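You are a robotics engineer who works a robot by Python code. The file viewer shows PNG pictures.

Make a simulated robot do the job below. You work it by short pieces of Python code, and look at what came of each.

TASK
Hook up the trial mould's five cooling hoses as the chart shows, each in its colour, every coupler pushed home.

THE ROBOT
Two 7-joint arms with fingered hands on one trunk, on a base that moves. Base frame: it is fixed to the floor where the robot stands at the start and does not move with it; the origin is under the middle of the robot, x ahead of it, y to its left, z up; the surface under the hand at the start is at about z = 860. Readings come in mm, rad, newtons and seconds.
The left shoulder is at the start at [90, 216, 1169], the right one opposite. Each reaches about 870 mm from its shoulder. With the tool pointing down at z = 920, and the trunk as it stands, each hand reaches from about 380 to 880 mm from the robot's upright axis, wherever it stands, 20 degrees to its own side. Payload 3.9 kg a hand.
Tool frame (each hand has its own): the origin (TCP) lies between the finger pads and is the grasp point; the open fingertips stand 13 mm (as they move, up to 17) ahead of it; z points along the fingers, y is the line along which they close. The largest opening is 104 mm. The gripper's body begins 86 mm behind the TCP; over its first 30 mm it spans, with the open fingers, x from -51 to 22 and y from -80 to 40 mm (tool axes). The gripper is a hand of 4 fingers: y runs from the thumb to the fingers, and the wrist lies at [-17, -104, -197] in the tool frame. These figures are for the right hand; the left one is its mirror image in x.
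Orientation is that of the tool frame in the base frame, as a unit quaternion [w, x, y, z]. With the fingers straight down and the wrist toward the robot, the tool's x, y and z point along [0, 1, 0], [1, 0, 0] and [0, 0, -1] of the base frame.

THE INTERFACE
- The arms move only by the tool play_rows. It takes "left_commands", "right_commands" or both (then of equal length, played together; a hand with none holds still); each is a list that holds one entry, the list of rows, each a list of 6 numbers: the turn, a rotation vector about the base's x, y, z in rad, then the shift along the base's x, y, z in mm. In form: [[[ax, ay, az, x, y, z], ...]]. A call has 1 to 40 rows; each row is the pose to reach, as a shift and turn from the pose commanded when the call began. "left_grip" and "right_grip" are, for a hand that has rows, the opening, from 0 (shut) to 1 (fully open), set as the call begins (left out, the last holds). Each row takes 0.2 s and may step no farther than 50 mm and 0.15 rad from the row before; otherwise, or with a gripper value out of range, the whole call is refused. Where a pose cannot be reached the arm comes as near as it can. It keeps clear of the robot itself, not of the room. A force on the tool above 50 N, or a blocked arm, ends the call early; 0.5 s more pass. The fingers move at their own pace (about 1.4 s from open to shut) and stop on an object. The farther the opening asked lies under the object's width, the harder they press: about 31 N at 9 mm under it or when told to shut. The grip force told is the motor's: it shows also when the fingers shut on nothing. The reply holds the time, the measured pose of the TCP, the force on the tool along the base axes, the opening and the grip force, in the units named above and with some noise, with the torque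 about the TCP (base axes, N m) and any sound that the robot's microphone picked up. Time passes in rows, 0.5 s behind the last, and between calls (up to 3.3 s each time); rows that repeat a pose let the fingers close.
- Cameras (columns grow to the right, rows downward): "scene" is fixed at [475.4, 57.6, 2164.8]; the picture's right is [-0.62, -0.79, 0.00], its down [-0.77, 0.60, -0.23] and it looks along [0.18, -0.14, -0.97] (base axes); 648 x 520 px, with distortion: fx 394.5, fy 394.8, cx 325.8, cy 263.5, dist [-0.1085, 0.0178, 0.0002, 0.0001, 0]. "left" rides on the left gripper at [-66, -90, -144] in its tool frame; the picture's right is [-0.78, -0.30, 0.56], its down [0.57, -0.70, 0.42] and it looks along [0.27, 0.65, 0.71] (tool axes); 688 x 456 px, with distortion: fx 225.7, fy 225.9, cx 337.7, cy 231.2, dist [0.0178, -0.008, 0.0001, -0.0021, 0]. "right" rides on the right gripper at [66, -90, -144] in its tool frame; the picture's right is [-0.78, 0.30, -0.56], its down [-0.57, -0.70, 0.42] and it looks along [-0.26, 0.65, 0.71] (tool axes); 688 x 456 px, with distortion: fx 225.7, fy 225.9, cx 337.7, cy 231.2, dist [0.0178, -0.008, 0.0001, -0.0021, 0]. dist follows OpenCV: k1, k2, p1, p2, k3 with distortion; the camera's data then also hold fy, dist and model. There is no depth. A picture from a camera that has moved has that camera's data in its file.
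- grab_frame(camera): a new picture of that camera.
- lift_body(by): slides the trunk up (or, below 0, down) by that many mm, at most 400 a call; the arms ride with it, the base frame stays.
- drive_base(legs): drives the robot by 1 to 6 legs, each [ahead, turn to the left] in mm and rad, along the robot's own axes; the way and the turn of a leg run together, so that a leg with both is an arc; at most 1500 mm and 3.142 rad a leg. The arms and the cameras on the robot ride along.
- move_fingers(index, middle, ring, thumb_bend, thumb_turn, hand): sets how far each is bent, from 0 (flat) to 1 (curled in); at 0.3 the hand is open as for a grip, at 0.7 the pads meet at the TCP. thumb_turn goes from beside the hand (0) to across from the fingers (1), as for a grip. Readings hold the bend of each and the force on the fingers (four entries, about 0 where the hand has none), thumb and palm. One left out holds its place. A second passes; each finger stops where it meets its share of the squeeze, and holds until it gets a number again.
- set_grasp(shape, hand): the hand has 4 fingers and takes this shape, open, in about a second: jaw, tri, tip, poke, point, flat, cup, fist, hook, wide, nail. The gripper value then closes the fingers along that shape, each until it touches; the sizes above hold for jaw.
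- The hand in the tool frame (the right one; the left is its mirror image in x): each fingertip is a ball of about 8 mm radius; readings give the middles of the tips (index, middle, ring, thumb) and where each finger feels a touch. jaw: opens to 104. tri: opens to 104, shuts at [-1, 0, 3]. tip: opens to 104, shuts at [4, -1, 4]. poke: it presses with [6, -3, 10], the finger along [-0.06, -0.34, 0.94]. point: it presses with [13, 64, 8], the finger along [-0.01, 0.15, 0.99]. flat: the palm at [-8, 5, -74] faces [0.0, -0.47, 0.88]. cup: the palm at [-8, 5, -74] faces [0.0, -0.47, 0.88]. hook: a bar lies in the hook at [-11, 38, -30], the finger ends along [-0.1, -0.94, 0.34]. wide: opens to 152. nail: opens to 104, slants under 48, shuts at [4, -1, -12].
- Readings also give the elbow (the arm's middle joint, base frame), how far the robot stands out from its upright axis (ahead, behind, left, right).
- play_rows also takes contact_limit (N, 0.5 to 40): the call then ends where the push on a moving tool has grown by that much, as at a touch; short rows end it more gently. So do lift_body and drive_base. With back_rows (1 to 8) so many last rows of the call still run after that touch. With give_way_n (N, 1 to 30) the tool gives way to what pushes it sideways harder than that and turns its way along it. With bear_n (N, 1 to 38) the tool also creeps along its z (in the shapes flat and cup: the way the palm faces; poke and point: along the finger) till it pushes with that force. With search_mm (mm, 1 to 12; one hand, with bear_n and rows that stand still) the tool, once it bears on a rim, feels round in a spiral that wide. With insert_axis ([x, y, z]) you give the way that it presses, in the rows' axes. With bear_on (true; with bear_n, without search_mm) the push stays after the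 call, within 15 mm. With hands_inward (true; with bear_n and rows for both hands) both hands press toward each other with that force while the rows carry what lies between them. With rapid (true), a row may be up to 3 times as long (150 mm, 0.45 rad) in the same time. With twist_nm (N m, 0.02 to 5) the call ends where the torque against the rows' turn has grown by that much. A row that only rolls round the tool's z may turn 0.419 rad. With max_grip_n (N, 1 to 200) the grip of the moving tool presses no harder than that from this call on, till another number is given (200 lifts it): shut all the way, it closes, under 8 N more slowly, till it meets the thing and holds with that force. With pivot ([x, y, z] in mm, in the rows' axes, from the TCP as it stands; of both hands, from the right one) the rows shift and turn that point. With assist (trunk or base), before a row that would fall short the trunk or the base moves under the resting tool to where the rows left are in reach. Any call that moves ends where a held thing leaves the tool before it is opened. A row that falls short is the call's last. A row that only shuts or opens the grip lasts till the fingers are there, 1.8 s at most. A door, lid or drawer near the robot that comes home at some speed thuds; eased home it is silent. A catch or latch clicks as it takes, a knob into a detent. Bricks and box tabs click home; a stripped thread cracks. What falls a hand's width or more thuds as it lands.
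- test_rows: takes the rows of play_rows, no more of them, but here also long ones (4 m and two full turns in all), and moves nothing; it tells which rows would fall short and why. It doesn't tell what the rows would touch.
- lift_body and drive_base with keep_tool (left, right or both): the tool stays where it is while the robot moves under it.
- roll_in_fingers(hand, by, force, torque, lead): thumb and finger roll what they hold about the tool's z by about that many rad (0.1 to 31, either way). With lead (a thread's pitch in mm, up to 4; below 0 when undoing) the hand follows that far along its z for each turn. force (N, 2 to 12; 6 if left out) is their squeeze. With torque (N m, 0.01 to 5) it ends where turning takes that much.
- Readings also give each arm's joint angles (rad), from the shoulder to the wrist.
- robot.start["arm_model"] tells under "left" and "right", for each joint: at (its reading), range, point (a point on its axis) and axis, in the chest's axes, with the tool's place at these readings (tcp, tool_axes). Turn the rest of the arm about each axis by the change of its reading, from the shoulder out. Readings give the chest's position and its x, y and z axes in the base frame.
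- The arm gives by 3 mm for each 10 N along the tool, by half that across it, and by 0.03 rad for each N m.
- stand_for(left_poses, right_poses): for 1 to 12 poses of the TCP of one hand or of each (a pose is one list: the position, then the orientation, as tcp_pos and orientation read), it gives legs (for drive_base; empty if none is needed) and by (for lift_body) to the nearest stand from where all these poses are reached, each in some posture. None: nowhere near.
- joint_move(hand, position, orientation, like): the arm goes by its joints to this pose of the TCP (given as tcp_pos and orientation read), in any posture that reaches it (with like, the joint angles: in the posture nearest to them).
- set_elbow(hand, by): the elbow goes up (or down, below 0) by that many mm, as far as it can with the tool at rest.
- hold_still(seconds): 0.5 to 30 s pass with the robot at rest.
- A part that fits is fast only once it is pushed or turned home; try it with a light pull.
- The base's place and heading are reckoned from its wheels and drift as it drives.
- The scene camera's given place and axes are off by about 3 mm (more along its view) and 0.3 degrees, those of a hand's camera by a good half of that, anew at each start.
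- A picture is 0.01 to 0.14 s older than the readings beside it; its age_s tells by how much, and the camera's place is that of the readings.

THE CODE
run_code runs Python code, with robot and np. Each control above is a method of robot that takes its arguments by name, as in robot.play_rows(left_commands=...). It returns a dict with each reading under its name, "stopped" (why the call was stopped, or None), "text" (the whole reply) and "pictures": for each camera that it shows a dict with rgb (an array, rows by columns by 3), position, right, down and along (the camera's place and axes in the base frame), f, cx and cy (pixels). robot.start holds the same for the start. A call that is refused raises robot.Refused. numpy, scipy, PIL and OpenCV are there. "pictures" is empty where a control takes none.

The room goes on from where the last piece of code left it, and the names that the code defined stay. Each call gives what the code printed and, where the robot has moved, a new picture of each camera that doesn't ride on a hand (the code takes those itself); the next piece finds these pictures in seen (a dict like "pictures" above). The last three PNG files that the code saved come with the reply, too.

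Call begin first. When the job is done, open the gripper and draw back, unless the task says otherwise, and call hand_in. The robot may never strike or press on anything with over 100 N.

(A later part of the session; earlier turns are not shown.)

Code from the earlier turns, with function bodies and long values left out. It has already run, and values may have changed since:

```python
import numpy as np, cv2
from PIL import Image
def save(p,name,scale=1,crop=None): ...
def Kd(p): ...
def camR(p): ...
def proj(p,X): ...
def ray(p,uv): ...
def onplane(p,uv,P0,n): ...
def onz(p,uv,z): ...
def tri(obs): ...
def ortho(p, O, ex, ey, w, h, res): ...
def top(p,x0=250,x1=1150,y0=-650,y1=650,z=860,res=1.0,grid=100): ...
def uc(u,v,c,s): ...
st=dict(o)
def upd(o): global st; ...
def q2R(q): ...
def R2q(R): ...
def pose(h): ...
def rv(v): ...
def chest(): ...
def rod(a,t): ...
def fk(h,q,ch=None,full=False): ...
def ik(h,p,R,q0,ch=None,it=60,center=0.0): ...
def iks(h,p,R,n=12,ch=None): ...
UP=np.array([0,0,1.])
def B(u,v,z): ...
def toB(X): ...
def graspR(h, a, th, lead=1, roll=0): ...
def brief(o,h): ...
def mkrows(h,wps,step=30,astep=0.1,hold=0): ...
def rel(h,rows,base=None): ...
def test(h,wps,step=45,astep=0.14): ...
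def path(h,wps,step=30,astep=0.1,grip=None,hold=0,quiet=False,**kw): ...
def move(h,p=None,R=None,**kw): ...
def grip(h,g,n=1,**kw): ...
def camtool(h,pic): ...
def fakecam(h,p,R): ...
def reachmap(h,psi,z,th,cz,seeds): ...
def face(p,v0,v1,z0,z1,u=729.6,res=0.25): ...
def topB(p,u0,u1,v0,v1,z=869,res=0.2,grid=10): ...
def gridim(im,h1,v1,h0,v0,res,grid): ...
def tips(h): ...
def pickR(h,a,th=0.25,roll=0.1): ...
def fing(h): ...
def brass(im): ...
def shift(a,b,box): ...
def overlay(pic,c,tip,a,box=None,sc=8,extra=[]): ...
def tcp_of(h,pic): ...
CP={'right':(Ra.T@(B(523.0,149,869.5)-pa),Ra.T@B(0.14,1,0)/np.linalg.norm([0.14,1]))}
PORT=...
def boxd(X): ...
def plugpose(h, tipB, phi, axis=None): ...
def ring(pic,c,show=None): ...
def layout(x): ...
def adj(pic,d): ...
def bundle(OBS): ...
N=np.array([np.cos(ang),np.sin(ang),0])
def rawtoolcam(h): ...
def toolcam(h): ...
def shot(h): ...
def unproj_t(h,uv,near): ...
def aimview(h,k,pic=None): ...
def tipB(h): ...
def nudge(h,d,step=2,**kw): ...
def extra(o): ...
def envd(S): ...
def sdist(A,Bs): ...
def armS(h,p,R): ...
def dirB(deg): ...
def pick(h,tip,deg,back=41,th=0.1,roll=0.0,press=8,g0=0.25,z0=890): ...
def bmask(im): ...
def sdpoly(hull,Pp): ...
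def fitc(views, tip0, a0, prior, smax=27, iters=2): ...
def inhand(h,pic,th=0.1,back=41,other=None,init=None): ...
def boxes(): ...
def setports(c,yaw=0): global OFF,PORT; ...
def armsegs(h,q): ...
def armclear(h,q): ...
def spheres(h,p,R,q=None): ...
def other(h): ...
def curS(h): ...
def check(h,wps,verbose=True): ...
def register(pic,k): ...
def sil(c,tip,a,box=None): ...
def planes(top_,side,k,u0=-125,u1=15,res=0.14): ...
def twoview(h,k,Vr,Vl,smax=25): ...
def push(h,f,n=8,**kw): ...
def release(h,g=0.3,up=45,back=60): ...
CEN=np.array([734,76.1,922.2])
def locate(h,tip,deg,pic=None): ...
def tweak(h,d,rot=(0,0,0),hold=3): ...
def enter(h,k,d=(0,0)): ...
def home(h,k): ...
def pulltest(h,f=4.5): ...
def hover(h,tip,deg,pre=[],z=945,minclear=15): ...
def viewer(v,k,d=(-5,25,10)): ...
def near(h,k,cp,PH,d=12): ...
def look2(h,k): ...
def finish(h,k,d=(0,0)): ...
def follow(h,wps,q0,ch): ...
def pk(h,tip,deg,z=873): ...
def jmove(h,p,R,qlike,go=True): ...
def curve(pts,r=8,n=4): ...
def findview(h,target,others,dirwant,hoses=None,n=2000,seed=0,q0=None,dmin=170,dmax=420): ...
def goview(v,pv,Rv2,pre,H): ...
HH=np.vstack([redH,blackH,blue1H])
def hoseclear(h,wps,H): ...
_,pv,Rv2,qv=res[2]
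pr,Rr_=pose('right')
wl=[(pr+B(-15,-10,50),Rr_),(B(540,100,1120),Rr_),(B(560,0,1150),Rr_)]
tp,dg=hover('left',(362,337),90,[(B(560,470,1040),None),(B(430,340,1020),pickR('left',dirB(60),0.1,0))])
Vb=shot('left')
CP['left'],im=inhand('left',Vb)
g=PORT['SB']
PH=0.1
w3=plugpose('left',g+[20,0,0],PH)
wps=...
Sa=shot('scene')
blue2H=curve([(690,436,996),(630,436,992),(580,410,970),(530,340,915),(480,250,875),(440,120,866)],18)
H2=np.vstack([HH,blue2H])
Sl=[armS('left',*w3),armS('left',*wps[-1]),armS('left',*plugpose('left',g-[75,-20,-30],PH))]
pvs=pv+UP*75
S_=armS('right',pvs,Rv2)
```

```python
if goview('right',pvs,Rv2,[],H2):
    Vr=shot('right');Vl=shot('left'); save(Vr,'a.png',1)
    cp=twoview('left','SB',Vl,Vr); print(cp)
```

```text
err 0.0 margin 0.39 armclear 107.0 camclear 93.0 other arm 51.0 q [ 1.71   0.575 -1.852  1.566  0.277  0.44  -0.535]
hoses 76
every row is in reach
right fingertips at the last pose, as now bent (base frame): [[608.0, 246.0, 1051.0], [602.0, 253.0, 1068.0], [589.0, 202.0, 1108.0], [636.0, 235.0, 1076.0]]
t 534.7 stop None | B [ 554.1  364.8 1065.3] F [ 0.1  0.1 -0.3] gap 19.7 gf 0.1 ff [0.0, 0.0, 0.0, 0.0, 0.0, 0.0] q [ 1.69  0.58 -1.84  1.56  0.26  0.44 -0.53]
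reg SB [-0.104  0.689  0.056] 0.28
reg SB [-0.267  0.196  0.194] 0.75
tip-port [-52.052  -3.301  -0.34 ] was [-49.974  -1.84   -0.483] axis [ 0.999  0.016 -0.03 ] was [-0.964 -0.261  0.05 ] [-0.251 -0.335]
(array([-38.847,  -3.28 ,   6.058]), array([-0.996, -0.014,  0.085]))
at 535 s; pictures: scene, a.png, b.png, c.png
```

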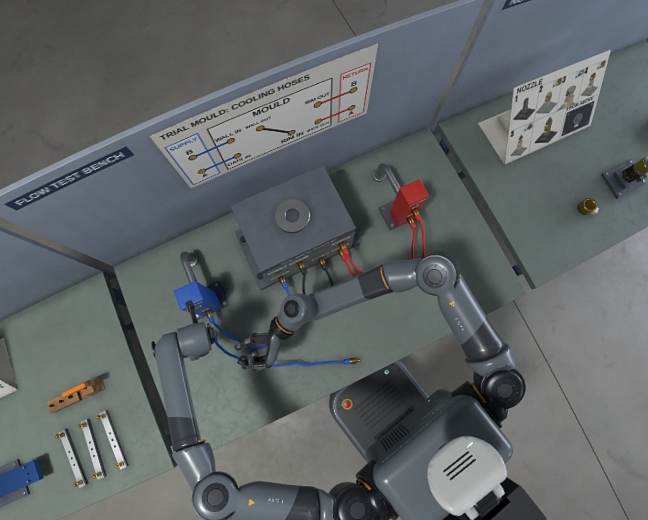

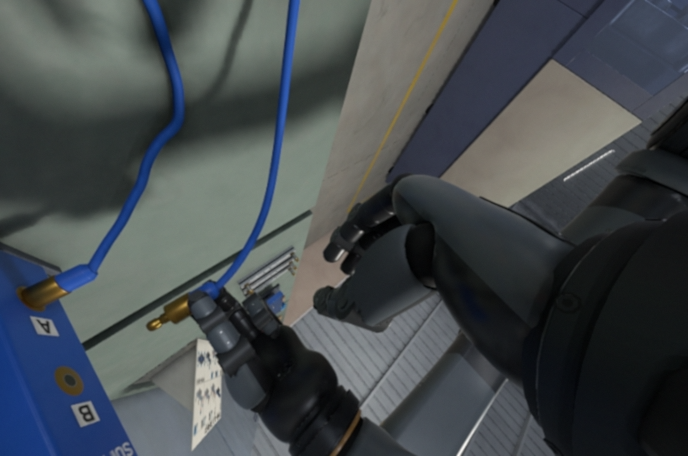

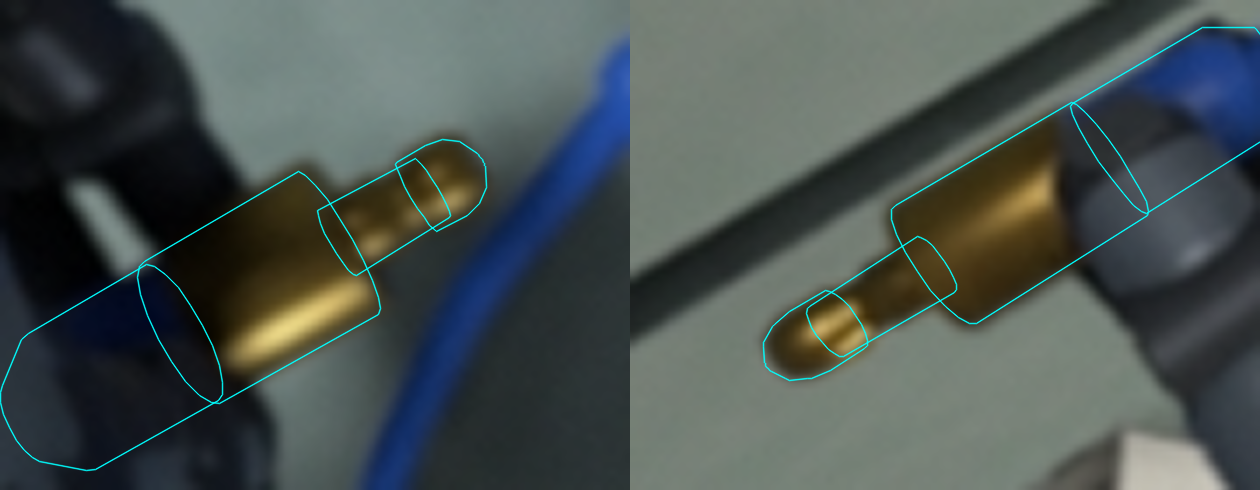

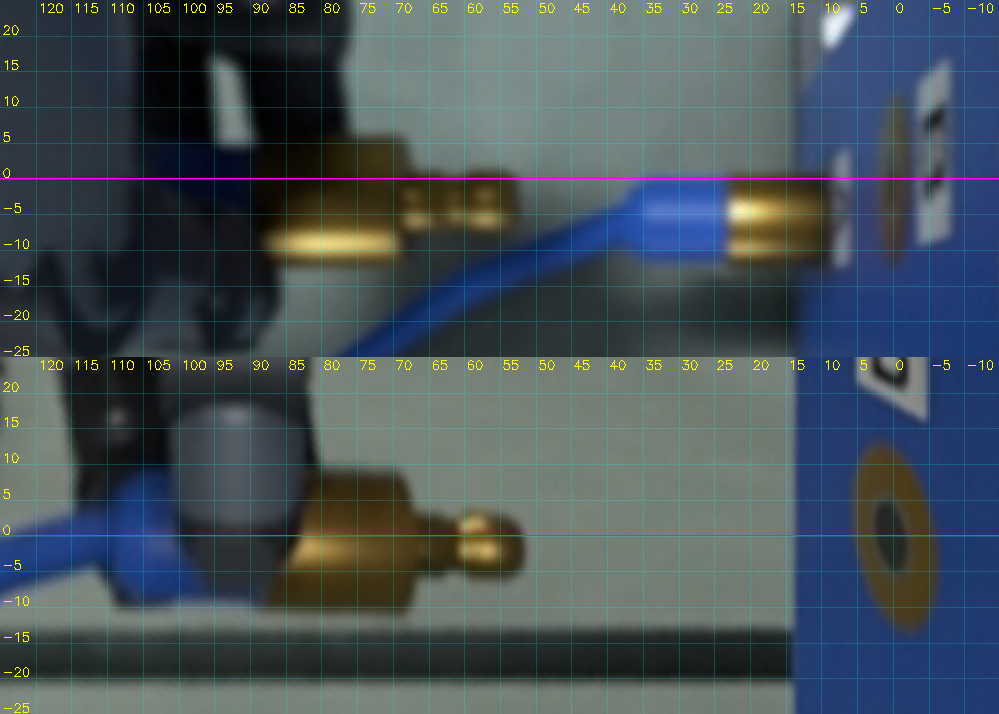

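```python
CP['left']=cp
tweak('left',[4,3.0,0.2],rot=(0,-0.025,0),hold=1)
o=nudge('left',[36,0,0],step=6,hold=3)
look2('left','SB')
```

```text
t 536.0 stop None | B [643.4 439.8 998.3] F [ 0.2 -0.6 -0.9] gap 10.3 gf 30.4 ff [16.7, 11.5, 0.0, 0.1, 28.1, 0.1] q [ 1.52  1.2  -1.59  1.25 -1.53  1.38 -1.35]
   tip [682.653 436.866 996.497]
t 537.9 stop None | B [681.8 439.5 998.8] F [-0.2  0.3 -0.7] gap 10.3 gf 29.5 ff [16.5, 11.5, 0.0, 0.0, 28.0, 0.0] q [ 1.51  1.07 -1.58  1.05 -1.52  1.39 -1.42]
   tip [721.086 436.536 997.217]
reg SB [-0.267  0.197  0.194] 0.69
at 538 s; pictures: scene, c.png
```

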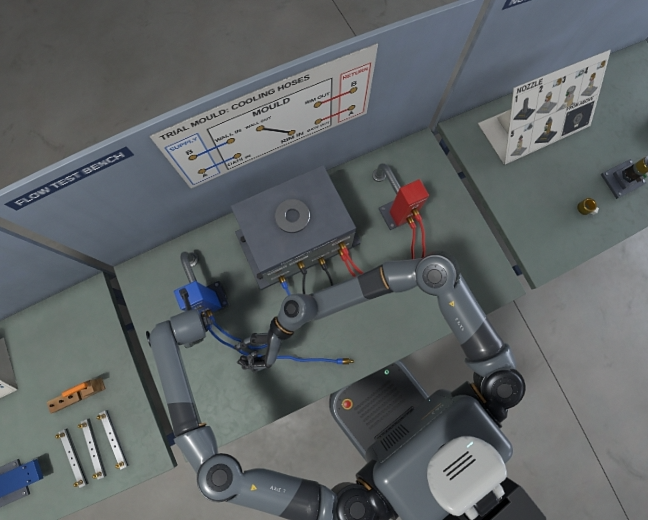

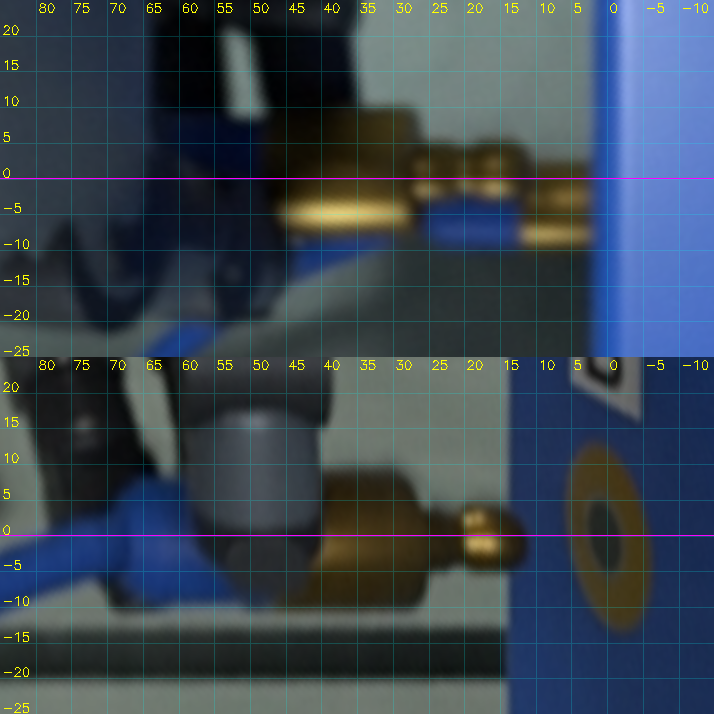

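```python
ok=finish('left','SB',(-0.5,0.1))
if ok:
    release('left'); del CP['left']
    Vl=shot('left'); Vr=shot('right'); Image.fromarray(planes(Vl,Vr,'SB',u0=-85)).save('c.png')
```

```text
t 538.8 stop None | B [685.9 438.7 996.6] F [ 0.3 -0.3 -1.3] gap 10.3 gf 30.2 ff [16.5, 11.6, 0.1, 0.0, 28.0, 0.0] q [ 1.51  1.05 -1.57  1.03 -1.52  1.39 -1.43]
   tip [725.165 435.755 995.001]
t 542.8 stop stopped in row 17 (left hand): the force on the tool changed by as much as was asked; the commanded pose now lies on the row's line, as far along as the tool got | B [701.6 438.6 996.9] F [-1.8  0.3  0.9] gap 10.1 gf 30.1 ff [16.0, 10.3, 0.0, 0.0, 26.3, 0.0] q [ 1.51  0.99 -1.57  0.93 -1.52  1.4  -1.46]
   tip [740.935 435.635 995.392]
depth 6.9 tq [-0.017 -0.014  0.04 ]
t 544.7 stop None | B [706.4 439.9 997.4] F [-8.2  0.1  0. ] gap 10.4 gf 30.3 ff [15.0, 11.5, 0.1, 0.0, 27.6, 0.0] q [ 1.51  0.95 -1.57  0.87 -1.51  1.4  -1.49]
   tip [745.668 436.827 995.644] ft [-12.445  -0.65   -0.9  ] tq [ 0.01   0.002 -0.03 ]
tips [[-7.8, 11.7, 2.8], [11.5, 12.2, 1.6], [30.3, -4.8, -65.0], [1.1, -16.1, 2.5]] touch [[-7.8, 7.1, 4.2], [10.9, 6.6, 3.1], None, [1.1, -9.9, 4.7]]
depth 11.7
t 546.5 stop None | B [715.2 439.4 998.7] F [-15.7   0.2  -0.2] gap 10.0 gf 30.3 ff [15.7, 12.8, 0.0, 0.0, 27.4, 0.1] q [ 1.51  0.9  -1.57  0.79 -1.51  1.41 -1.52]
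   >> heard: snap
   tip [754.467 436.52  996.822] ft [-15.588  -0.308  -0.2  ] tq [0.022 0.087 0.07 ]
tips [[-7.9, 12.4, 3.2], [11.5, 12.2, 1.6], [30.3, -4.8, -65.0], [4.1, -15.3, 2.6]] touch [[-7.9, 7.3, 3.9], [10.7, 7.6, 2.9], None, [4.9, -10.2, 3.1]]
   ## heard: snap
depth 20.5
t 547.9 stop None | B [713.8 439.4 998.6] F [-8.7  2.2  0. ] gap 10.0 gf 30.0 ff [15.3, 12.6, 0.0, 0.1, 26.7, 0.1] q [ 1.51  0.92 -1.57  0.82 -1.51  1.41 -1.5 ]
   tip [753.138 436.555 996.797]
t 548.8 stop None | B [712.9 439.9 998.3] F [-3.   2.1  0.3] gap 10.0 gf 30.1 ff [15.2, 11.6, 0.0, 0.0, 26.0, 0.1] q [ 1.51  0.93 -1.57  0.84 -1.52  1.4  -1.5 ]
   tip [752.206 436.955 996.663]
t 549.7 stop None | B [712.2 437.7 999.9] F [ 3.1  1.9 -0.2] gap 9.9 gf 29.9 ff [15.7, 11.0, 0.0, 0.0, 25.3, 0.0] q [ 1.51  0.95 -1.57  0.87 -1.52  1.4  -1.48]
   tip [751.456 434.672 998.392]
t 550.6 stop None | B [709.4 438.2 998.1] F [5.  1.7 0.4] gap 9.9 gf 29.9 ff [15.6, 10.8, 0.0, 0.0, 25.2, 0.0] q [ 1.51  0.96 -1.57  0.88 -1.52  1.4  -1.48]
   tip [748.704 435.099 996.592]
OK
t 551.0 stop None | B [709.4 438.2 998. ] F [3.4 0.8 0.4] gap 9.9 gf 30.1 ff [15.6, 10.9, 0.1, 0.1, 25.5, 0.0] q [ 1.51  0.95 -1.57  0.87 -1.52  1.4  -1.48]
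   tip [748.704 435.099 996.492]
t 553.4 stop None | B [709.3 438.  998. ] F [ 0.   0.2 -0. ] gap 30.9 gf 0.0 ff [0.0, 0.0, 0.0, 0.0, 0.1, 0.1] q [ 1.51  0.95 -1.57  0.87 -1.52  1.4  -1.48]
t 557.1 stop None | B [ 645.8  458.2 1039. ] F [-0.4  0.7  0. ] gap 30.9 gf 0.1 ff [0.1, 0.1, 0.1, 0.0, 0.0, 0.1] q [ 1.55  1.23 -1.55  1.22 -1.52  1.45 -1.42]
at 557 s; pictures: scene, c.png
```

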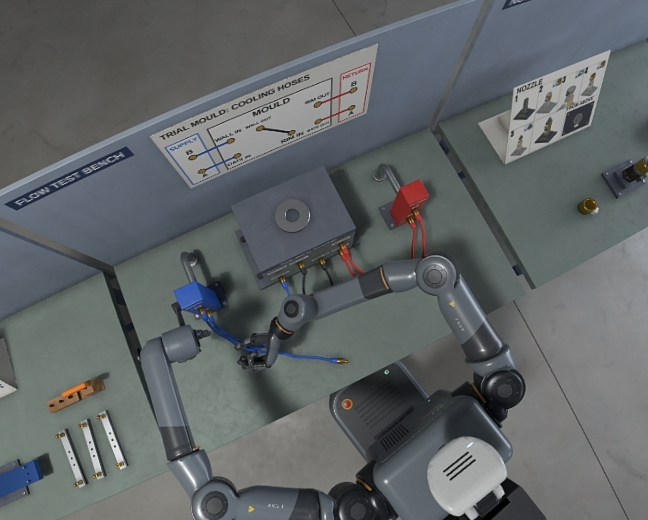

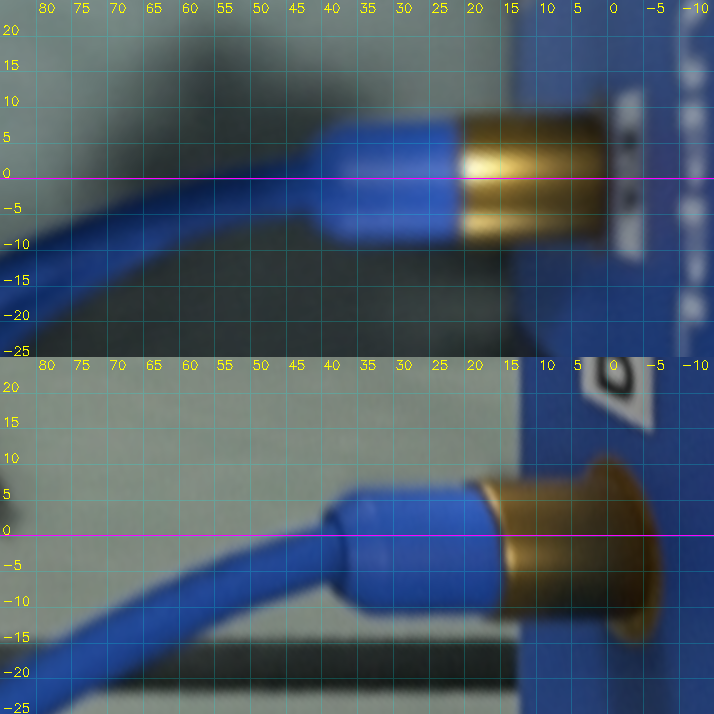

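```python
pr,Rr_=pose('right'); wl=[(pr+B(-10,-10,50),Rr_),(B(560,100,1160),Rr_),(B(590,-80,1160),Rr_)]
r_=check('right',wl); print(hoseclear('right',wl,H2)); path('right',wl,step=35)
pl,Rl=pose('left'); path('left',[(pl+B(-30,20,80),Rl)],step=30)
o=upd(robot.drive_base(legs=[[-90,0]])); brief(o,'left'); print(o['robot x, y, heading'])
Sa=shot('scene'); Image.fromarray(topB(Sa,300,850,-100,750,z=868,res=1,grid=100)).save('b.png')
tp,dg=locate('scene',(408,100),-112,pic=Sa)
a=dirB(dg); w=[(B(480,280,1080),pickR('left',dirB(-70),0.1,0)),(B(tp[0],tp[1],945)-a*54,pickR('left',a,0.1,0)),pk('left',tp,dg)]
r_=check('left',w); o=test('left',w); print(hoseclear('left',w[:2],H2))
```

```text
err 0.0 margin 0.42 armclear 116.0 camclear 101.0 other arm 77.0 q [ 1.878  1.824 -2.142  1.897 -0.166  1.29  -0.529]
91.16522581779904
t 560.8 stop None | B [ 590.8  -77.1 1159.4] F [-1.   0.6 -1.7] gap 19.7 gf 0.1 ff [0.0, 0.0, 0.1, 0.0, 0.0, 0.0] q [ 1.81  1.83 -2.07  1.9  -0.17  1.29 -0.52]
   off by 3.0 0.002
t 562.0 stop None | B [ 615.2  478.6 1118.3] F [ 1.  -0.6  0. ] gap 30.9 gf 0.1 ff [0.0, 0.1, 0.1, 0.0, 0.0, 0.0] q [ 1.64  1.37 -1.5   1.27 -1.51  1.6  -1.48]
t 563.7 stop None | B [ 528.5  458.4 1117.9] F [ 0.1  0.3 -0.6] gap 30.9 gf 0.1 ff [0.0, 0.0, 0.0, 0.0, 0.0, 0.0] q [ 1.64  1.36 -1.5   1.27 -1.5   1.6  -1.49]
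[-2.9, -0.1, -0.003]
found [402.253 102.881 868.8  ] -119.6 score 17.3 [0.188]
err 0.0 margin 0.37 armclear 98.0 camclear 252.0 other arm 243.0 q [ 1.297  1.169 -1.62   2.022 -2.063  0.535 -2.451]
every row is in reach
left fingertips at the last pose, as now bent (base frame): [[452.0, 23.0, 870.0], [466.0, 38.0, 868.0], [459.0, 77.0, 924.0], [422.0, 63.0, 870.0]]
47.217308145831765
at 564 s; pictures: scene, b.png, a.png
```

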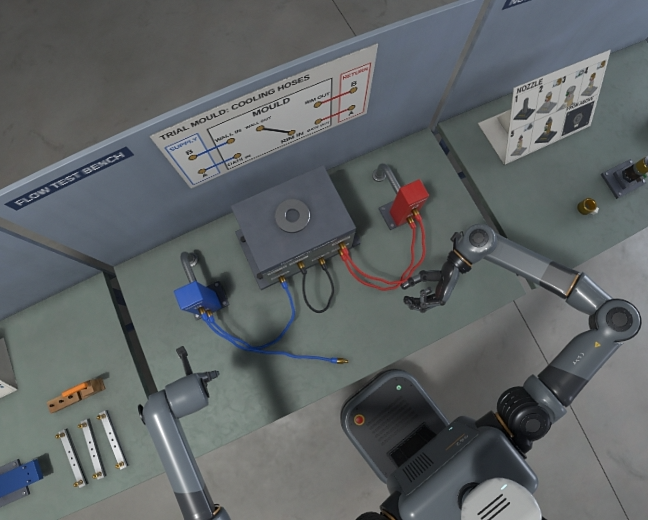

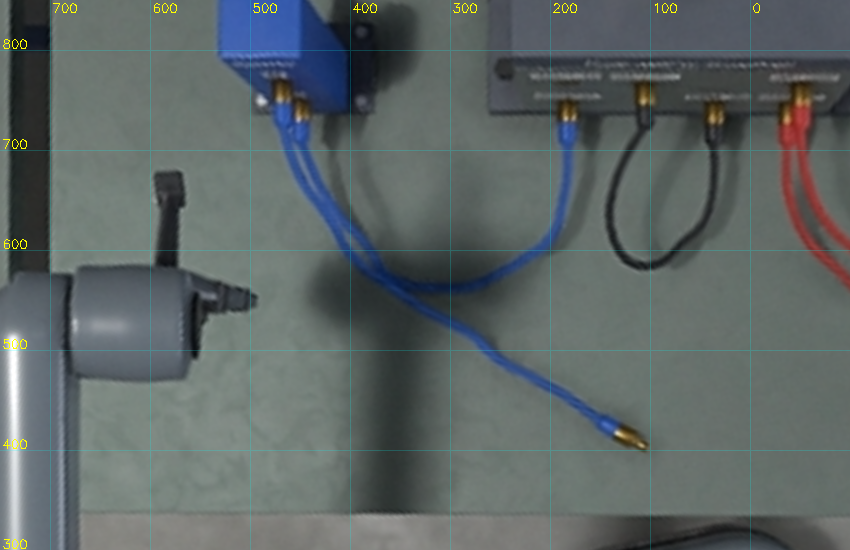

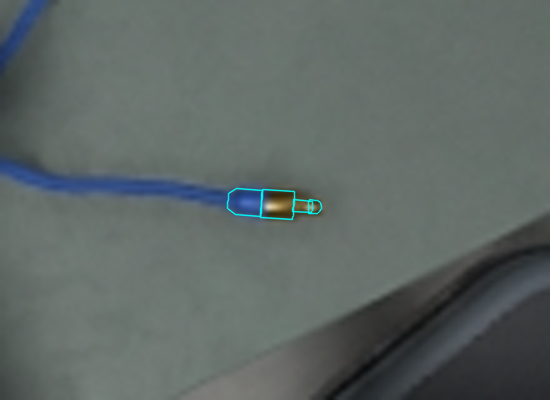

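```python
tp,dg=hover('left',tp,dg,[w[0]])
```

```text
err 0.0 margin 0.37 armclear 170.0 camclear 252.0 other arm 243.0 q [ 1.407  1.299 -1.579  2.082 -1.794  0.591 -2.634]
every row is in reach
left fingertips at the last pose, as now bent (base frame): [[452.0, 23.0, 870.0], [466.0, 38.0, 868.0], [459.0, 77.0, 924.0], [422.0, 63.0, 870.0]]
t 568.4 stop None | B [429.  148.9 946.7] F [-0.1 -0.2 -0.1] gap 24.1 gf 0.1 ff [0.0, 0.0, 0.1, 0.1, 0.0, 0.1] q [ 1.4   1.3  -1.57  2.08 -1.79  0.59 -2.63]
found [400.679 100.853 868.799] -118.6 score 20.0 [0.233]
at 568 s; pictures: scene, a.png
```

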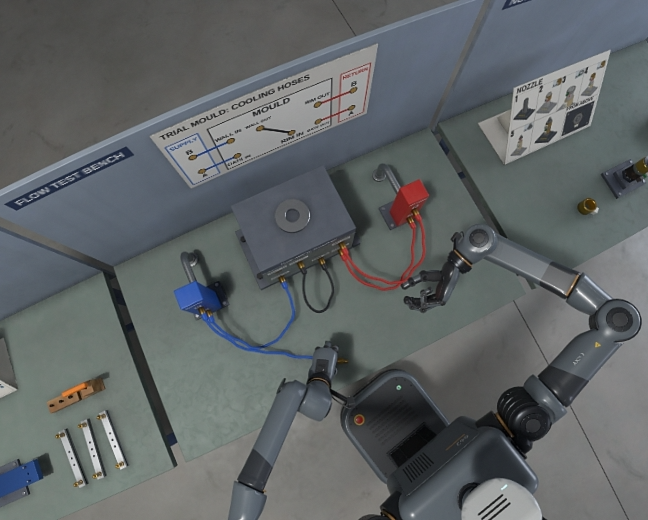

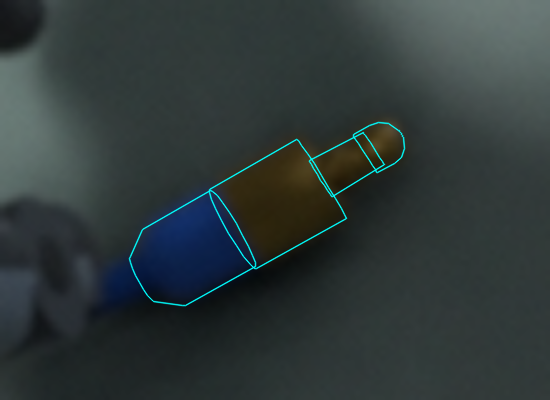

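```python
Va=pick('left',tp,dg,back=40.5)
o=nudge('left',[8,12,45],step=6,hold=3); fing('left')
Vb=shot('left'); CP['left'],im=inhand('left',Vb); Image.fromarray(im).save('a.png')
g=PORT['WI']; PH=0.05
w1=plugpose('left',[480,190,997],0.4,dirB(-45))
r_=check('left',[w1]); o=test('left',[w1])
if 'every row' in o['text'] and st['left_finger_gap']>7:
    o=path('left',[w1],step=18,astep=0.09,hold=1); fing('left')
    o=upd(robot.drive_base(legs=[[90,0]])); brief(o,'left'); print(o['robot x, y, heading'])
    Vl=shot('left'); save(Vl,'b.png',1.3)
    for k in ('WI',): print(k,PORT[k],ring(Vl,PORT[k]))
    wps=[plugpose('left',[620,200,997],0.1,dirB(-5)),plugpose('left',g-[50,0,0],PH)]; w3=plugpose('left',g+[20,0,0],PH)
    r_=check('left',wps+[w3]); o=test('left',wps+[w3]); print(hoseclear('left',wps+[w3],HH))
```

```text
t 573.0 stop stopped in row 11 (left hand): the force on the tool changed by as much as was asked; the commanded pose now lies on the row's line, as far along as the tool got | B [419.9 135.7 873.5] F [-0.5  0.2  1.5] gap 24.1 gf 0.0 ff [0.1, 1.0, 0.0, 0.0, 0.1, 0.0] q [ 1.28  1.16 -1.59  2.04 -2.11  0.58 -2.39]
tips [[-8.2, 21.0, 4.3], [10.4, 21.0, 3.8], [29.8, -7.3, -53.2], [-0.1, -21.4, 3.0]] touch [None, [16.5, 17.3, 12.4], None, None]
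[[434.307 118.197 869.956]
 [443.103 134.543 868.673]
 [430.036 169.705 923.62 ]
 [400.854 145.503 870.573]]
t 574.5 stop None | B [419.2 135.5 873.5] F [1.1 0.1 6.1] gap 25.4 gf 0.1 ff [0.1, 7.6, 0.0, 0.0, 0.5, 0.0] q [ 1.27  1.16 -1.59  2.04 -2.12  0.57 -2.38]
tips [[-8.2, 21.0, 4.3], [11.0, 20.1, 3.6], [29.8, -7.3, -53.2], [-0.7, -22.3, 3.7]] touch [None, [16.2, 17.0, 12.0], None, [3.9, -24.0, 12.7]]
[[433.679 117.952 870.098]
 [441.978 135.269 869.008]
 [428.939 169.523 923.663]
 [399.11  145.087 869.755]]
t 576.4 stop None | B [419.4 135.1 873.6] F [ 2.  -0.8  7.7] gap 7.5 gf 29.8 ff [22.4, 13.9, 0.1, 0.0, 29.7, 0.0] q [ 1.27  1.16 -1.59  2.04 -2.12  0.56 -2.39]
tips [[-7.5, 13.5, 5.8], [11.6, 12.3, 2.9], [30.0, -7.2, -62.0], [1.3, -14.1, 2.5]] touch [[-7.1, 10.5, 6.4], [11.9, 7.7, 3.4], None, [0.8, -9.1, 2.7]]
[[427.517 121.589 868.669]
 [435.592 139.153 869.639]
 [429.786 170.423 932.243]
 [407.498 142.669 870.887]]
t 578.6 stop None | B [426.7 147.9 914.5] F [ 0.1 -0.4 -0.4] gap 7.6 gf 29.9 ff [18.5, 11.6, 0.0, 0.1, 30.5, 0.0] q [ 1.35  1.25 -1.58  2.06 -1.93  0.58 -2.52]
tips [[-7.5, 13.5, 5.8], [11.6, 12.3, 2.9], [30.1, -3.8, -64.3], [1.3, -15.3, 3.5]] touch [[-7.4, 7.4, 4.8], [10.8, 7.8, 2.9], None, [0.3, -10.0, 3.8]]
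tip [-39.039  -2.695   6.58 ] axis [-0.997 -0.044  0.062] dil [-0.231] back 40.8
err 0.0 margin 0.35 armclear 149.0 camclear 281.0 other arm 190.0 q [ 1.496  1.166 -1.386  2.04  -1.963  1.513 -1.276]
every row is in reach
left fingertips at the last pose, as now bent (base frame): [[505.0, 119.0, 994.0], [494.0, 135.0, 995.0], [473.0, 148.0, 1062.0], [477.0, 110.0, 999.0]]
t 582.0 stop None | B [453.2 219.5 999.9] F [-0.2  0.4 -1. ] gap 6.9 gf 29.4 ff [18.7, 10.2, 0.0, 0.1, 30.2, 0.0] q [ 1.49  1.17 -1.38  2.04 -1.97  1.51 -1.28]
tips [[-7.5, 13.5, 5.8], [10.7, 12.0, 3.0], [30.1, -3.8, -64.3], [-1.0, -14.7, 3.6]] touch [[-8.3, 7.8, 5.3], [11.6, 5.7, 2.9], None, [-0.9, -9.6, 3.1]]
t 583.7 stop None | B [ 541.2  239.6 1000.2] F [ 0.4 -0.2 -0.8] gap 7.5 gf 29.9 ff [19.4, 11.3, 0.1, 0.1, 31.5, 0.0] q [ 1.49  1.17 -1.39  2.04 -1.97  1.51 -1.28]
[88.6, -4.0, -0.006]
WI [734.  181.1 996.5] (array([734. , 179.6, 996.5]), array([480.625,  77.049]), 0.4122312068939209)
err 0.0 margin 0.37 armclear 26.0 camclear 74.0 other arm 190.0 q [ 1.512  0.57  -1.317  0.951 -1.689  1.603 -1.036]
every row is in reach
left fingertips at the last pose, as now bent (base frame): [[747.0, 37.0, 989.0], [729.0, 40.0, 991.0], [710.0, 59.0, 1057.0], [736.0, 14.0, 1003.0]]
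36.09086180531354
at 584 s; pictures: scene, a.png, b.png
```

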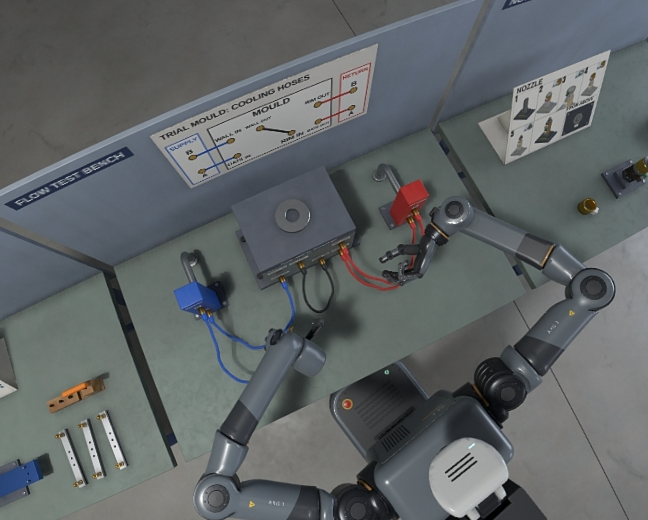

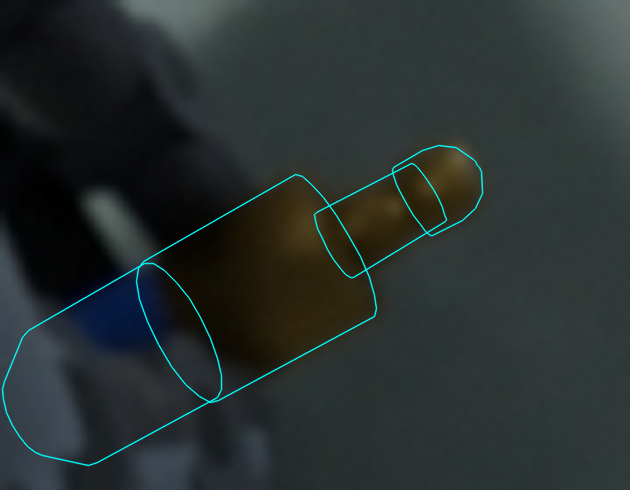

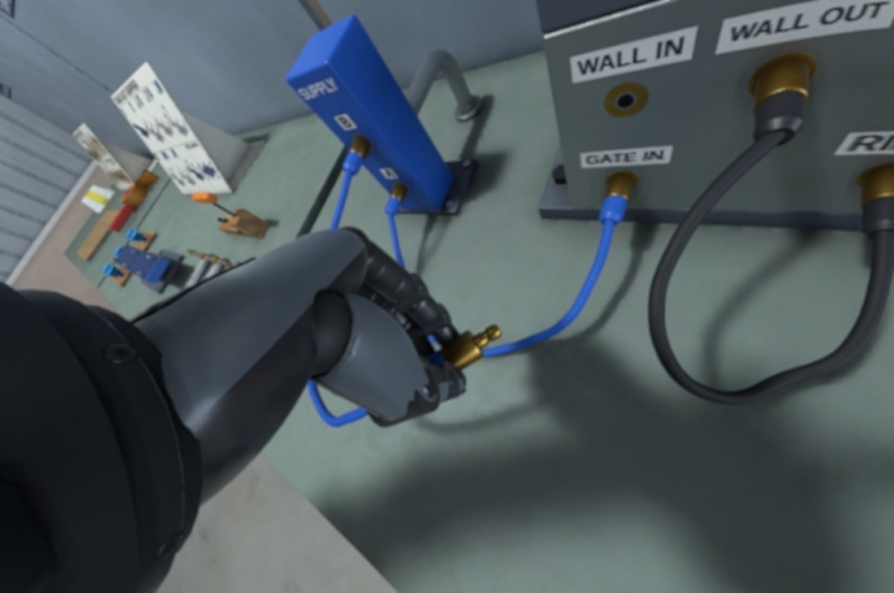

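```python
CEN[1]-=1.5; setports(CEN); g=PORT['WI']
CP['left'],im=inhand('left',Vl)
wps=[plugpose('left',[620,200,997],0.1,dirB(-5)),plugpose('left',g-[50,0,0],PH)]; w3=plugpose('left',g+[20,0,0],PH)
o=path('left',wps,step=15,astep=0.08,hold=1); fing('left')
blue2H=curve([(690,436,996),(630,430,985),(570,380,950),(540,310,935),(560,230,960),(610,185,990)],18)
H2=np.vstack([HH,blue2H])
Sl=[armS('left',*w3),armS('left',*wps[-1]),armS('left',*plugpose('left',g-[75,-20,-30],PH))]
res=findview('right',B(*g)-N*20,Sl,UP,H2,q0=np.array([1.2,1.2,-1.5,1.9,-0.3,0.8,-0.8]))
```

```text
tip [-39.232  -0.812   7.335] axis [-0.997  0.013  0.078] dil [-0.765] back 39.9
t 587.1 stop None | B [642.5 182.1 999.9] F [0.  0.3 0.6] gap 7.5 gf 30.0 ff [18.7, 11.2, 0.0, 0.0, 30.6, 0.0] q [ 1.44  0.8  -1.29  1.41 -1.7   1.58 -0.86]
tips [[-7.5, 13.5, 5.8], [11.1, 13.2, 2.7], [30.1, -3.8, -64.3], [0.3, -14.6, 3.5]] touch [[-8.6, 7.9, 5.4], [10.9, 8.6, 2.8], None, [-0.5, -9.9, 2.5]]
1.33 tcp [558.  57. 961.] cam [ 607.  -88. 1058.] z [ 0.24  0.96 -0.16] y [-0.23 -0.1  -0.97] q [ 0.8  1.4 -1.2  2.1 -1.2  0.6 -0.6]
1.27 tcp [534.  96. 955.] cam [ 529.  -14. 1099.] z [ 0.51  0.76 -0.4 ] y [-0.15 -0.37 -0.92] q [ 1.3  1.1 -1.4  2.2 -2.1  1.   0.7]
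1.25 tcp [544. -10. 981.] cam [ 614. -139. 1087.] z [ 0.14  0.95 -0.29] y [-0.32 -0.23 -0.92] q [ 0.7  1.6 -1.   2.1 -1.   0.8 -0.7]
1.21 tcp [507. 113. 952.] cam [ 526.   21. 1106.] z [ 0.    0.93 -0.37] y [ 0.44 -0.33 -0.84] q [ 1.   1.2 -1.2  2.2 -2.1  0.8 -0.3]
1.21 tcp [ 515.   85. 1023.] cam [ 617.  -52. 1085.] z [-0.24  0.95  0.2 ] y [-0.04  0.19 -0.98] q [ 0.4  1.2 -0.8  2.  -0.8  0.8 -1.5]
at 587 s; pictures: scene
```

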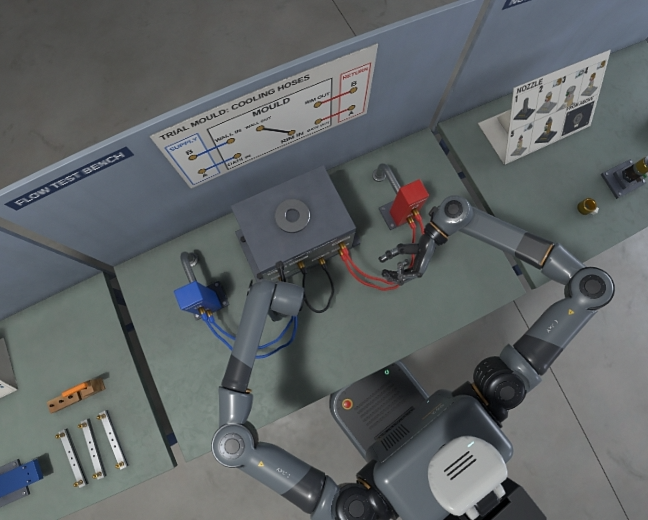

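```python
_,pv,Rv3,qv=res[4]
if goview('right',pv,Rv3,[(B(530,-60,1150),None)],H2):
    Vr=shot('right');Vl=shot('left'); save(Vr,'a.png',1)
    cp=twoview('left','WI',Vl,Vr); print(cp)
```

```text
err 0.0 margin 0.22 armclear 132.0 camclear 95.0 other arm 97.0 q [ 1.482  1.411 -2.098  2.162  0.165  0.527 -2.301]
hoses 58
every row is in reach
right fingertips at the last pose, as now bent (base frame): [[530.0, -17.0, 1007.0], [511.0, -18.0, 1007.0], [494.0, -80.0, 1020.0], [522.0, -26.0, 1044.0]]
t 592.1 stop None | B [ 515.4   85.6 1022.9] F [0.6 0.  0. ] gap 19.7 gf 0.1 ff [0.1, 0.1, 0.1, 0.1, 0.0, 0.1] q [ 1.4   1.42 -2.    2.15  0.07  0.53 -2.22]
reg WI [ 0.477 -1.364  0.019] 0.11
reg WI [-0.666  0.444  0.264] 0.31
tip-port [-51.461  -3.338   2.362] was [-51.58   -0.931   0.096] axis [ 1.    -0.     0.019] was [-0.977 -0.213  0.02 ] [-0.225 -0.665]
(array([-39.475,  -3.995,   6.469]), array([-0.998,  0.008,  0.063]))
at 592 s; pictures: scene, a.png, b.png, c.png
```

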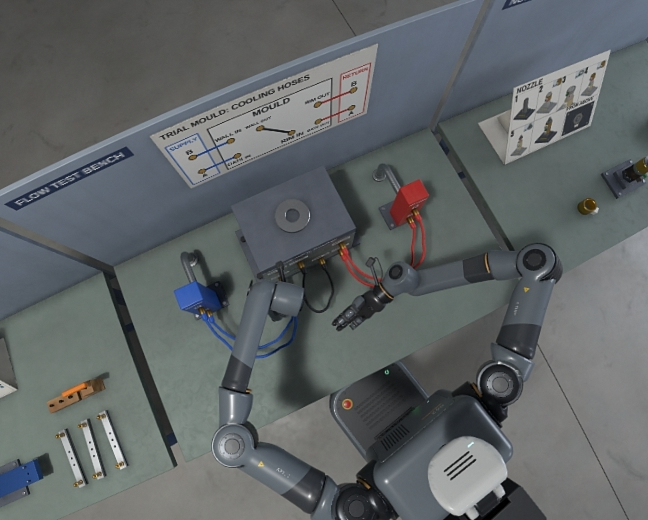

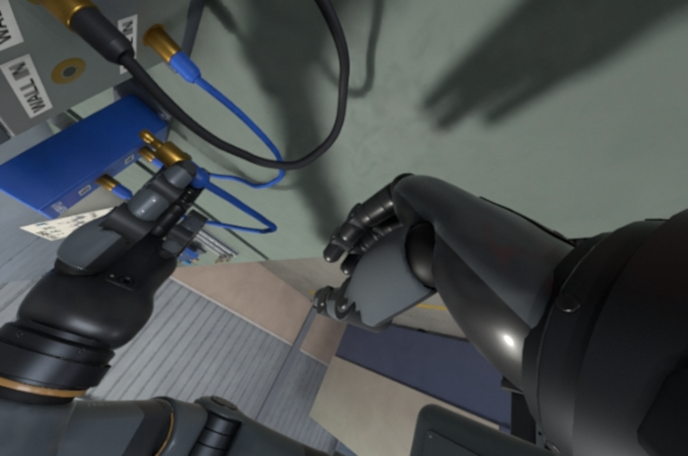

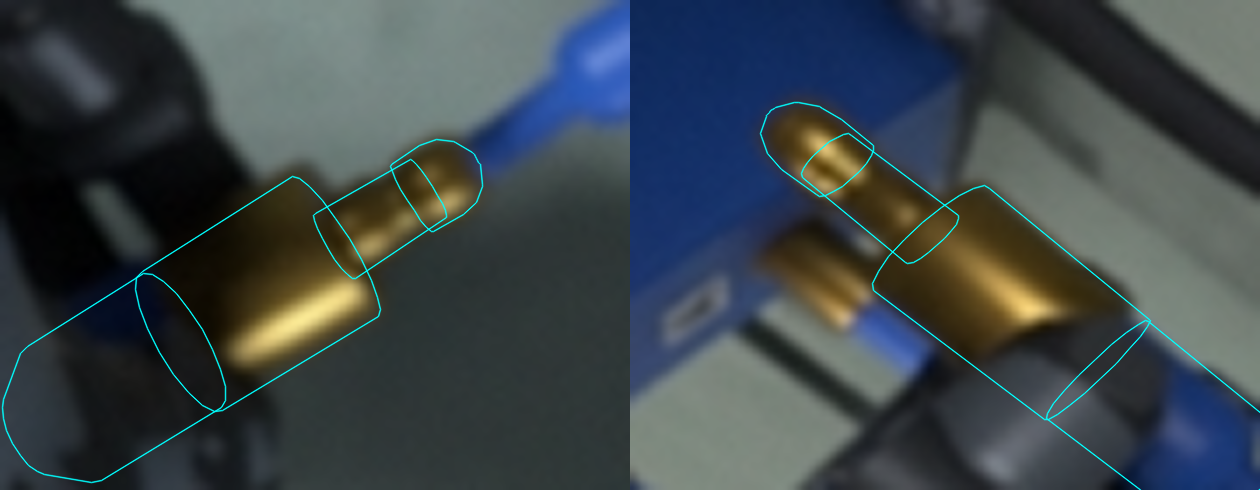

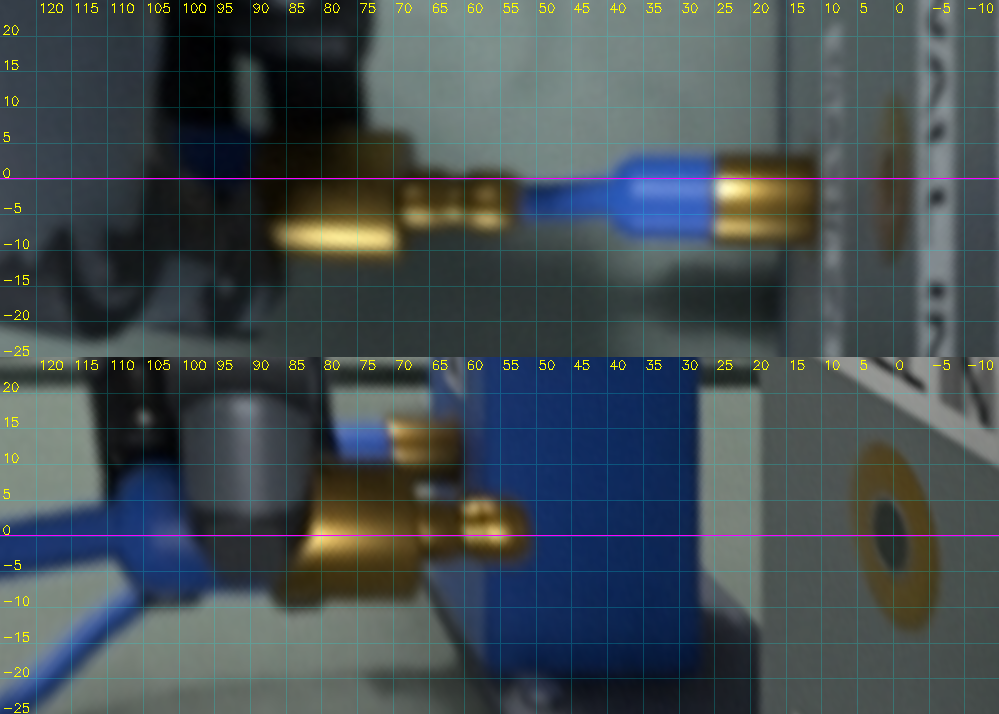

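```python
CP['left']=cp
tweak('left',[4,3.0,-2.1],rot=(0,0,0.02),hold=1)
o=nudge('left',[35,0,0],step=6,hold=3)
look2('left','WI')
```

```text
t 592.9 stop None | B [647.7 185.6 997.9] F [ 0.3  0.2 -0.6] gap 7.5 gf 29.6 ff [18.6, 11.3, 0.0, 0.0, 30.7, 0.0] q [ 1.44  0.8  -1.3   1.39 -1.7   1.58 -0.84]
   tip [687.629 181.039 997.14 ]
t 594.8 stop None | B [682.9 185.  997.2] F [ 0.   0.1 -0.1] gap 7.4 gf 30.4 ff [19.1, 10.8, 0.1, 0.0, 31.0, 0.0] q [ 1.47  0.7  -1.3   1.21 -1.7   1.57 -0.93]
   tip [722.837 180.407 996.458]
reg WI [-0.667  0.445  0.265] 0.31
at 595 s; pictures: scene, c.png
```

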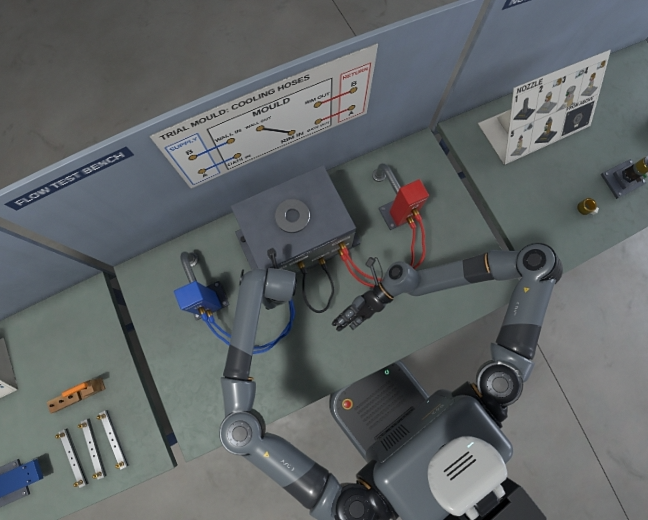

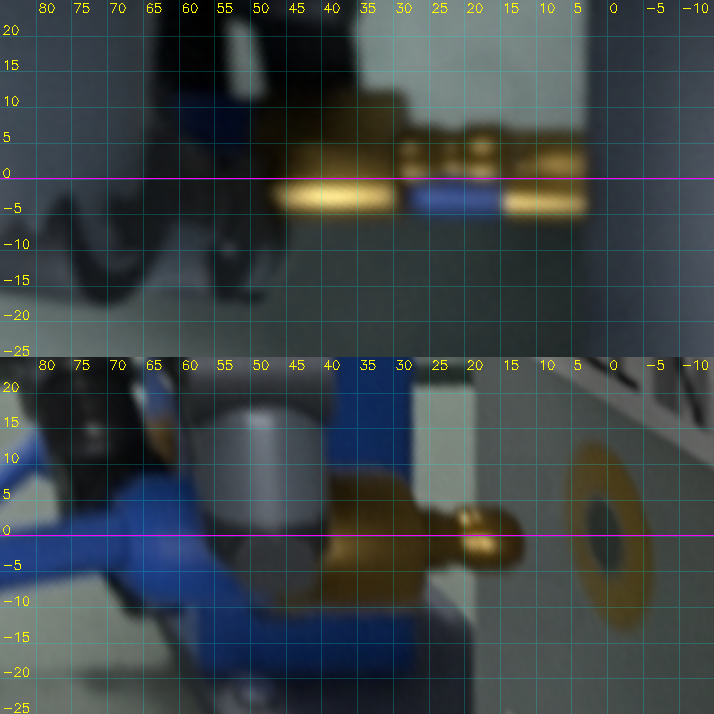

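```python
ok=finish('left','WI',(-1.0,0.4))
if ok:
    release('left'); del CP['left']
    Vl=shot('left'); Vr=shot('right'); Image.fromarray(planes(Vl,Vr,'WI',u0=-85)).save('c.png')
```

```text
t 595.5 stop None | B [685.6 186.3 997.9] F [ 0.6 -0.2 -0.2] gap 7.4 gf 29.9 ff [19.2, 10.6, 0.0, 0.0, 31.0, 0.0] q [ 1.47  0.7  -1.3   1.19 -1.7   1.57 -0.94]
   tip [725.523 181.705 997.158]
t 599.4 stop stopped in row 17 (left hand): the force on the tool changed by as much as was asked; the commanded pose now lies on the row's line, as far along as the tool got | B [703.5 184.  997.5] F [-1.4  1.7 -0.2] gap 6.3 gf 30.2 ff [18.5, 10.7, 0.0, 0.0, 29.0, 0.1] q [ 1.48  0.64 -1.3   1.09 -1.71  1.57 -0.99]
   tip [743.43  179.384 996.57 ]
depth 9.4 tq [-0.029 -0.006 -0.01 ]
t 601.4 stop None | B [707.3 184.9 997.5] F [-7.7  1.4 -1.4] gap 6.3 gf 29.8 ff [19.0, 11.6, 0.2, 0.0, 29.9, 0.1] q [ 1.49  0.61 -1.31  1.03 -1.7   1.57 -1.02]
   tip [747.207 180.255 996.306] ft [-12.303   1.529  -1.2  ] tq [0.026 0.067 0.   ]
tips [[-8.7, 11.8, 4.3], [11.9, 12.2, 3.7], [30.1, -3.8, -64.3], [2.1, -16.2, 3.4]] touch [[-7.9, 8.2, 5.2], [12.0, 6.9, 2.5], None, [1.4, -10.6, 3.7]]
depth 13.2
t 603.4 stop None | B [716.  184.4 998. ] F [-15.5   1.9  -0.7] gap 6.5 gf 30.2 ff [18.6, 13.9, 0.0, 0.0, 32.5, 0.1] q [ 1.5   0.58 -1.31  0.96 -1.7   1.57 -1.05]
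   >> heard: snap
   tip [755.908 179.851 996.705] ft [-17.932   1.537  -0.2  ] tq [-0.008  0.131  0.11 ]
tips [[-8.7, 13.3, 4.4], [10.6, 11.3, 2.5], [30.1, -3.8, -64.3], [4.8, -14.4, 3.0]] touch [[-8.3, 8.0, 5.3], [11.0, 8.2, 2.9], None, [3.7, -10.0, 2.7]]
   ## heard: snap
depth 21.9
t 604.5 stop None | B [714.8 184.4 997.2] F [-7.7  1.1 -0.1] gap 6.6 gf 30.1 ff [17.8, 13.2, 0.1, 0.0, 32.8, 0.0] q [ 1.5   0.6  -1.31  1.   -1.7   1.57 -1.03]
   tip [754.676 179.858 996.194]
t 605.4 stop None | B [714.5 184.3 997.2] F [-3.   0.9  0.1] gap 6.6 gf 29.5 ff [17.7, 13.1, 0.1, 0.0, 32.7, 0.1] q [ 1.49  0.6  -1.31  1.01 -1.71  1.56 -1.03]
   tip [754.391 179.563 996.306]
t 606.3 stop None | B [712.6 183.4 997.7] F [ 4.2  0.9 -0.8] gap 6.7 gf 29.9 ff [17.8, 12.6, 0.0, 0.0, 31.9, 0.1] q [ 1.49  0.61 -1.3   1.03 -1.71  1.56 -1.02]
   tip [752.546 178.66  996.908]
OK
t 607.2 stop None | B [712.6 183.4 997.6] F [-0.6  1.9  0.7] gap 6.6 gf 30.4 ff [18.2, 11.7, 0.1, 0.0, 32.8, 0.1] q [ 1.49  0.61 -1.3   1.02 -1.71  1.56 -1.02]
   tip [752.546 178.66  996.808]
t 609.2 stop None | B [712.6 183.4 997.5] F [ 0.  -0.1  0.2] gap 31.1 gf 0.1 ff [0.0, 0.0, 0.0, 0.0, 0.0, 0.0] q [ 1.49  0.61 -1.3   1.02 -1.71  1.56 -1.02]
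t 612.8 stop None | B [ 649.4  205.9 1039. ] F [-0.3 -0.8  0.4] gap 31.1 gf 0.1 ff [0.0, 0.1, 0.1, 0.0, 0.0, 0.0] q [ 1.49  0.86 -1.26  1.39 -1.66  1.64 -0.9 ]
at 613 s; pictures: scene, c.png
```

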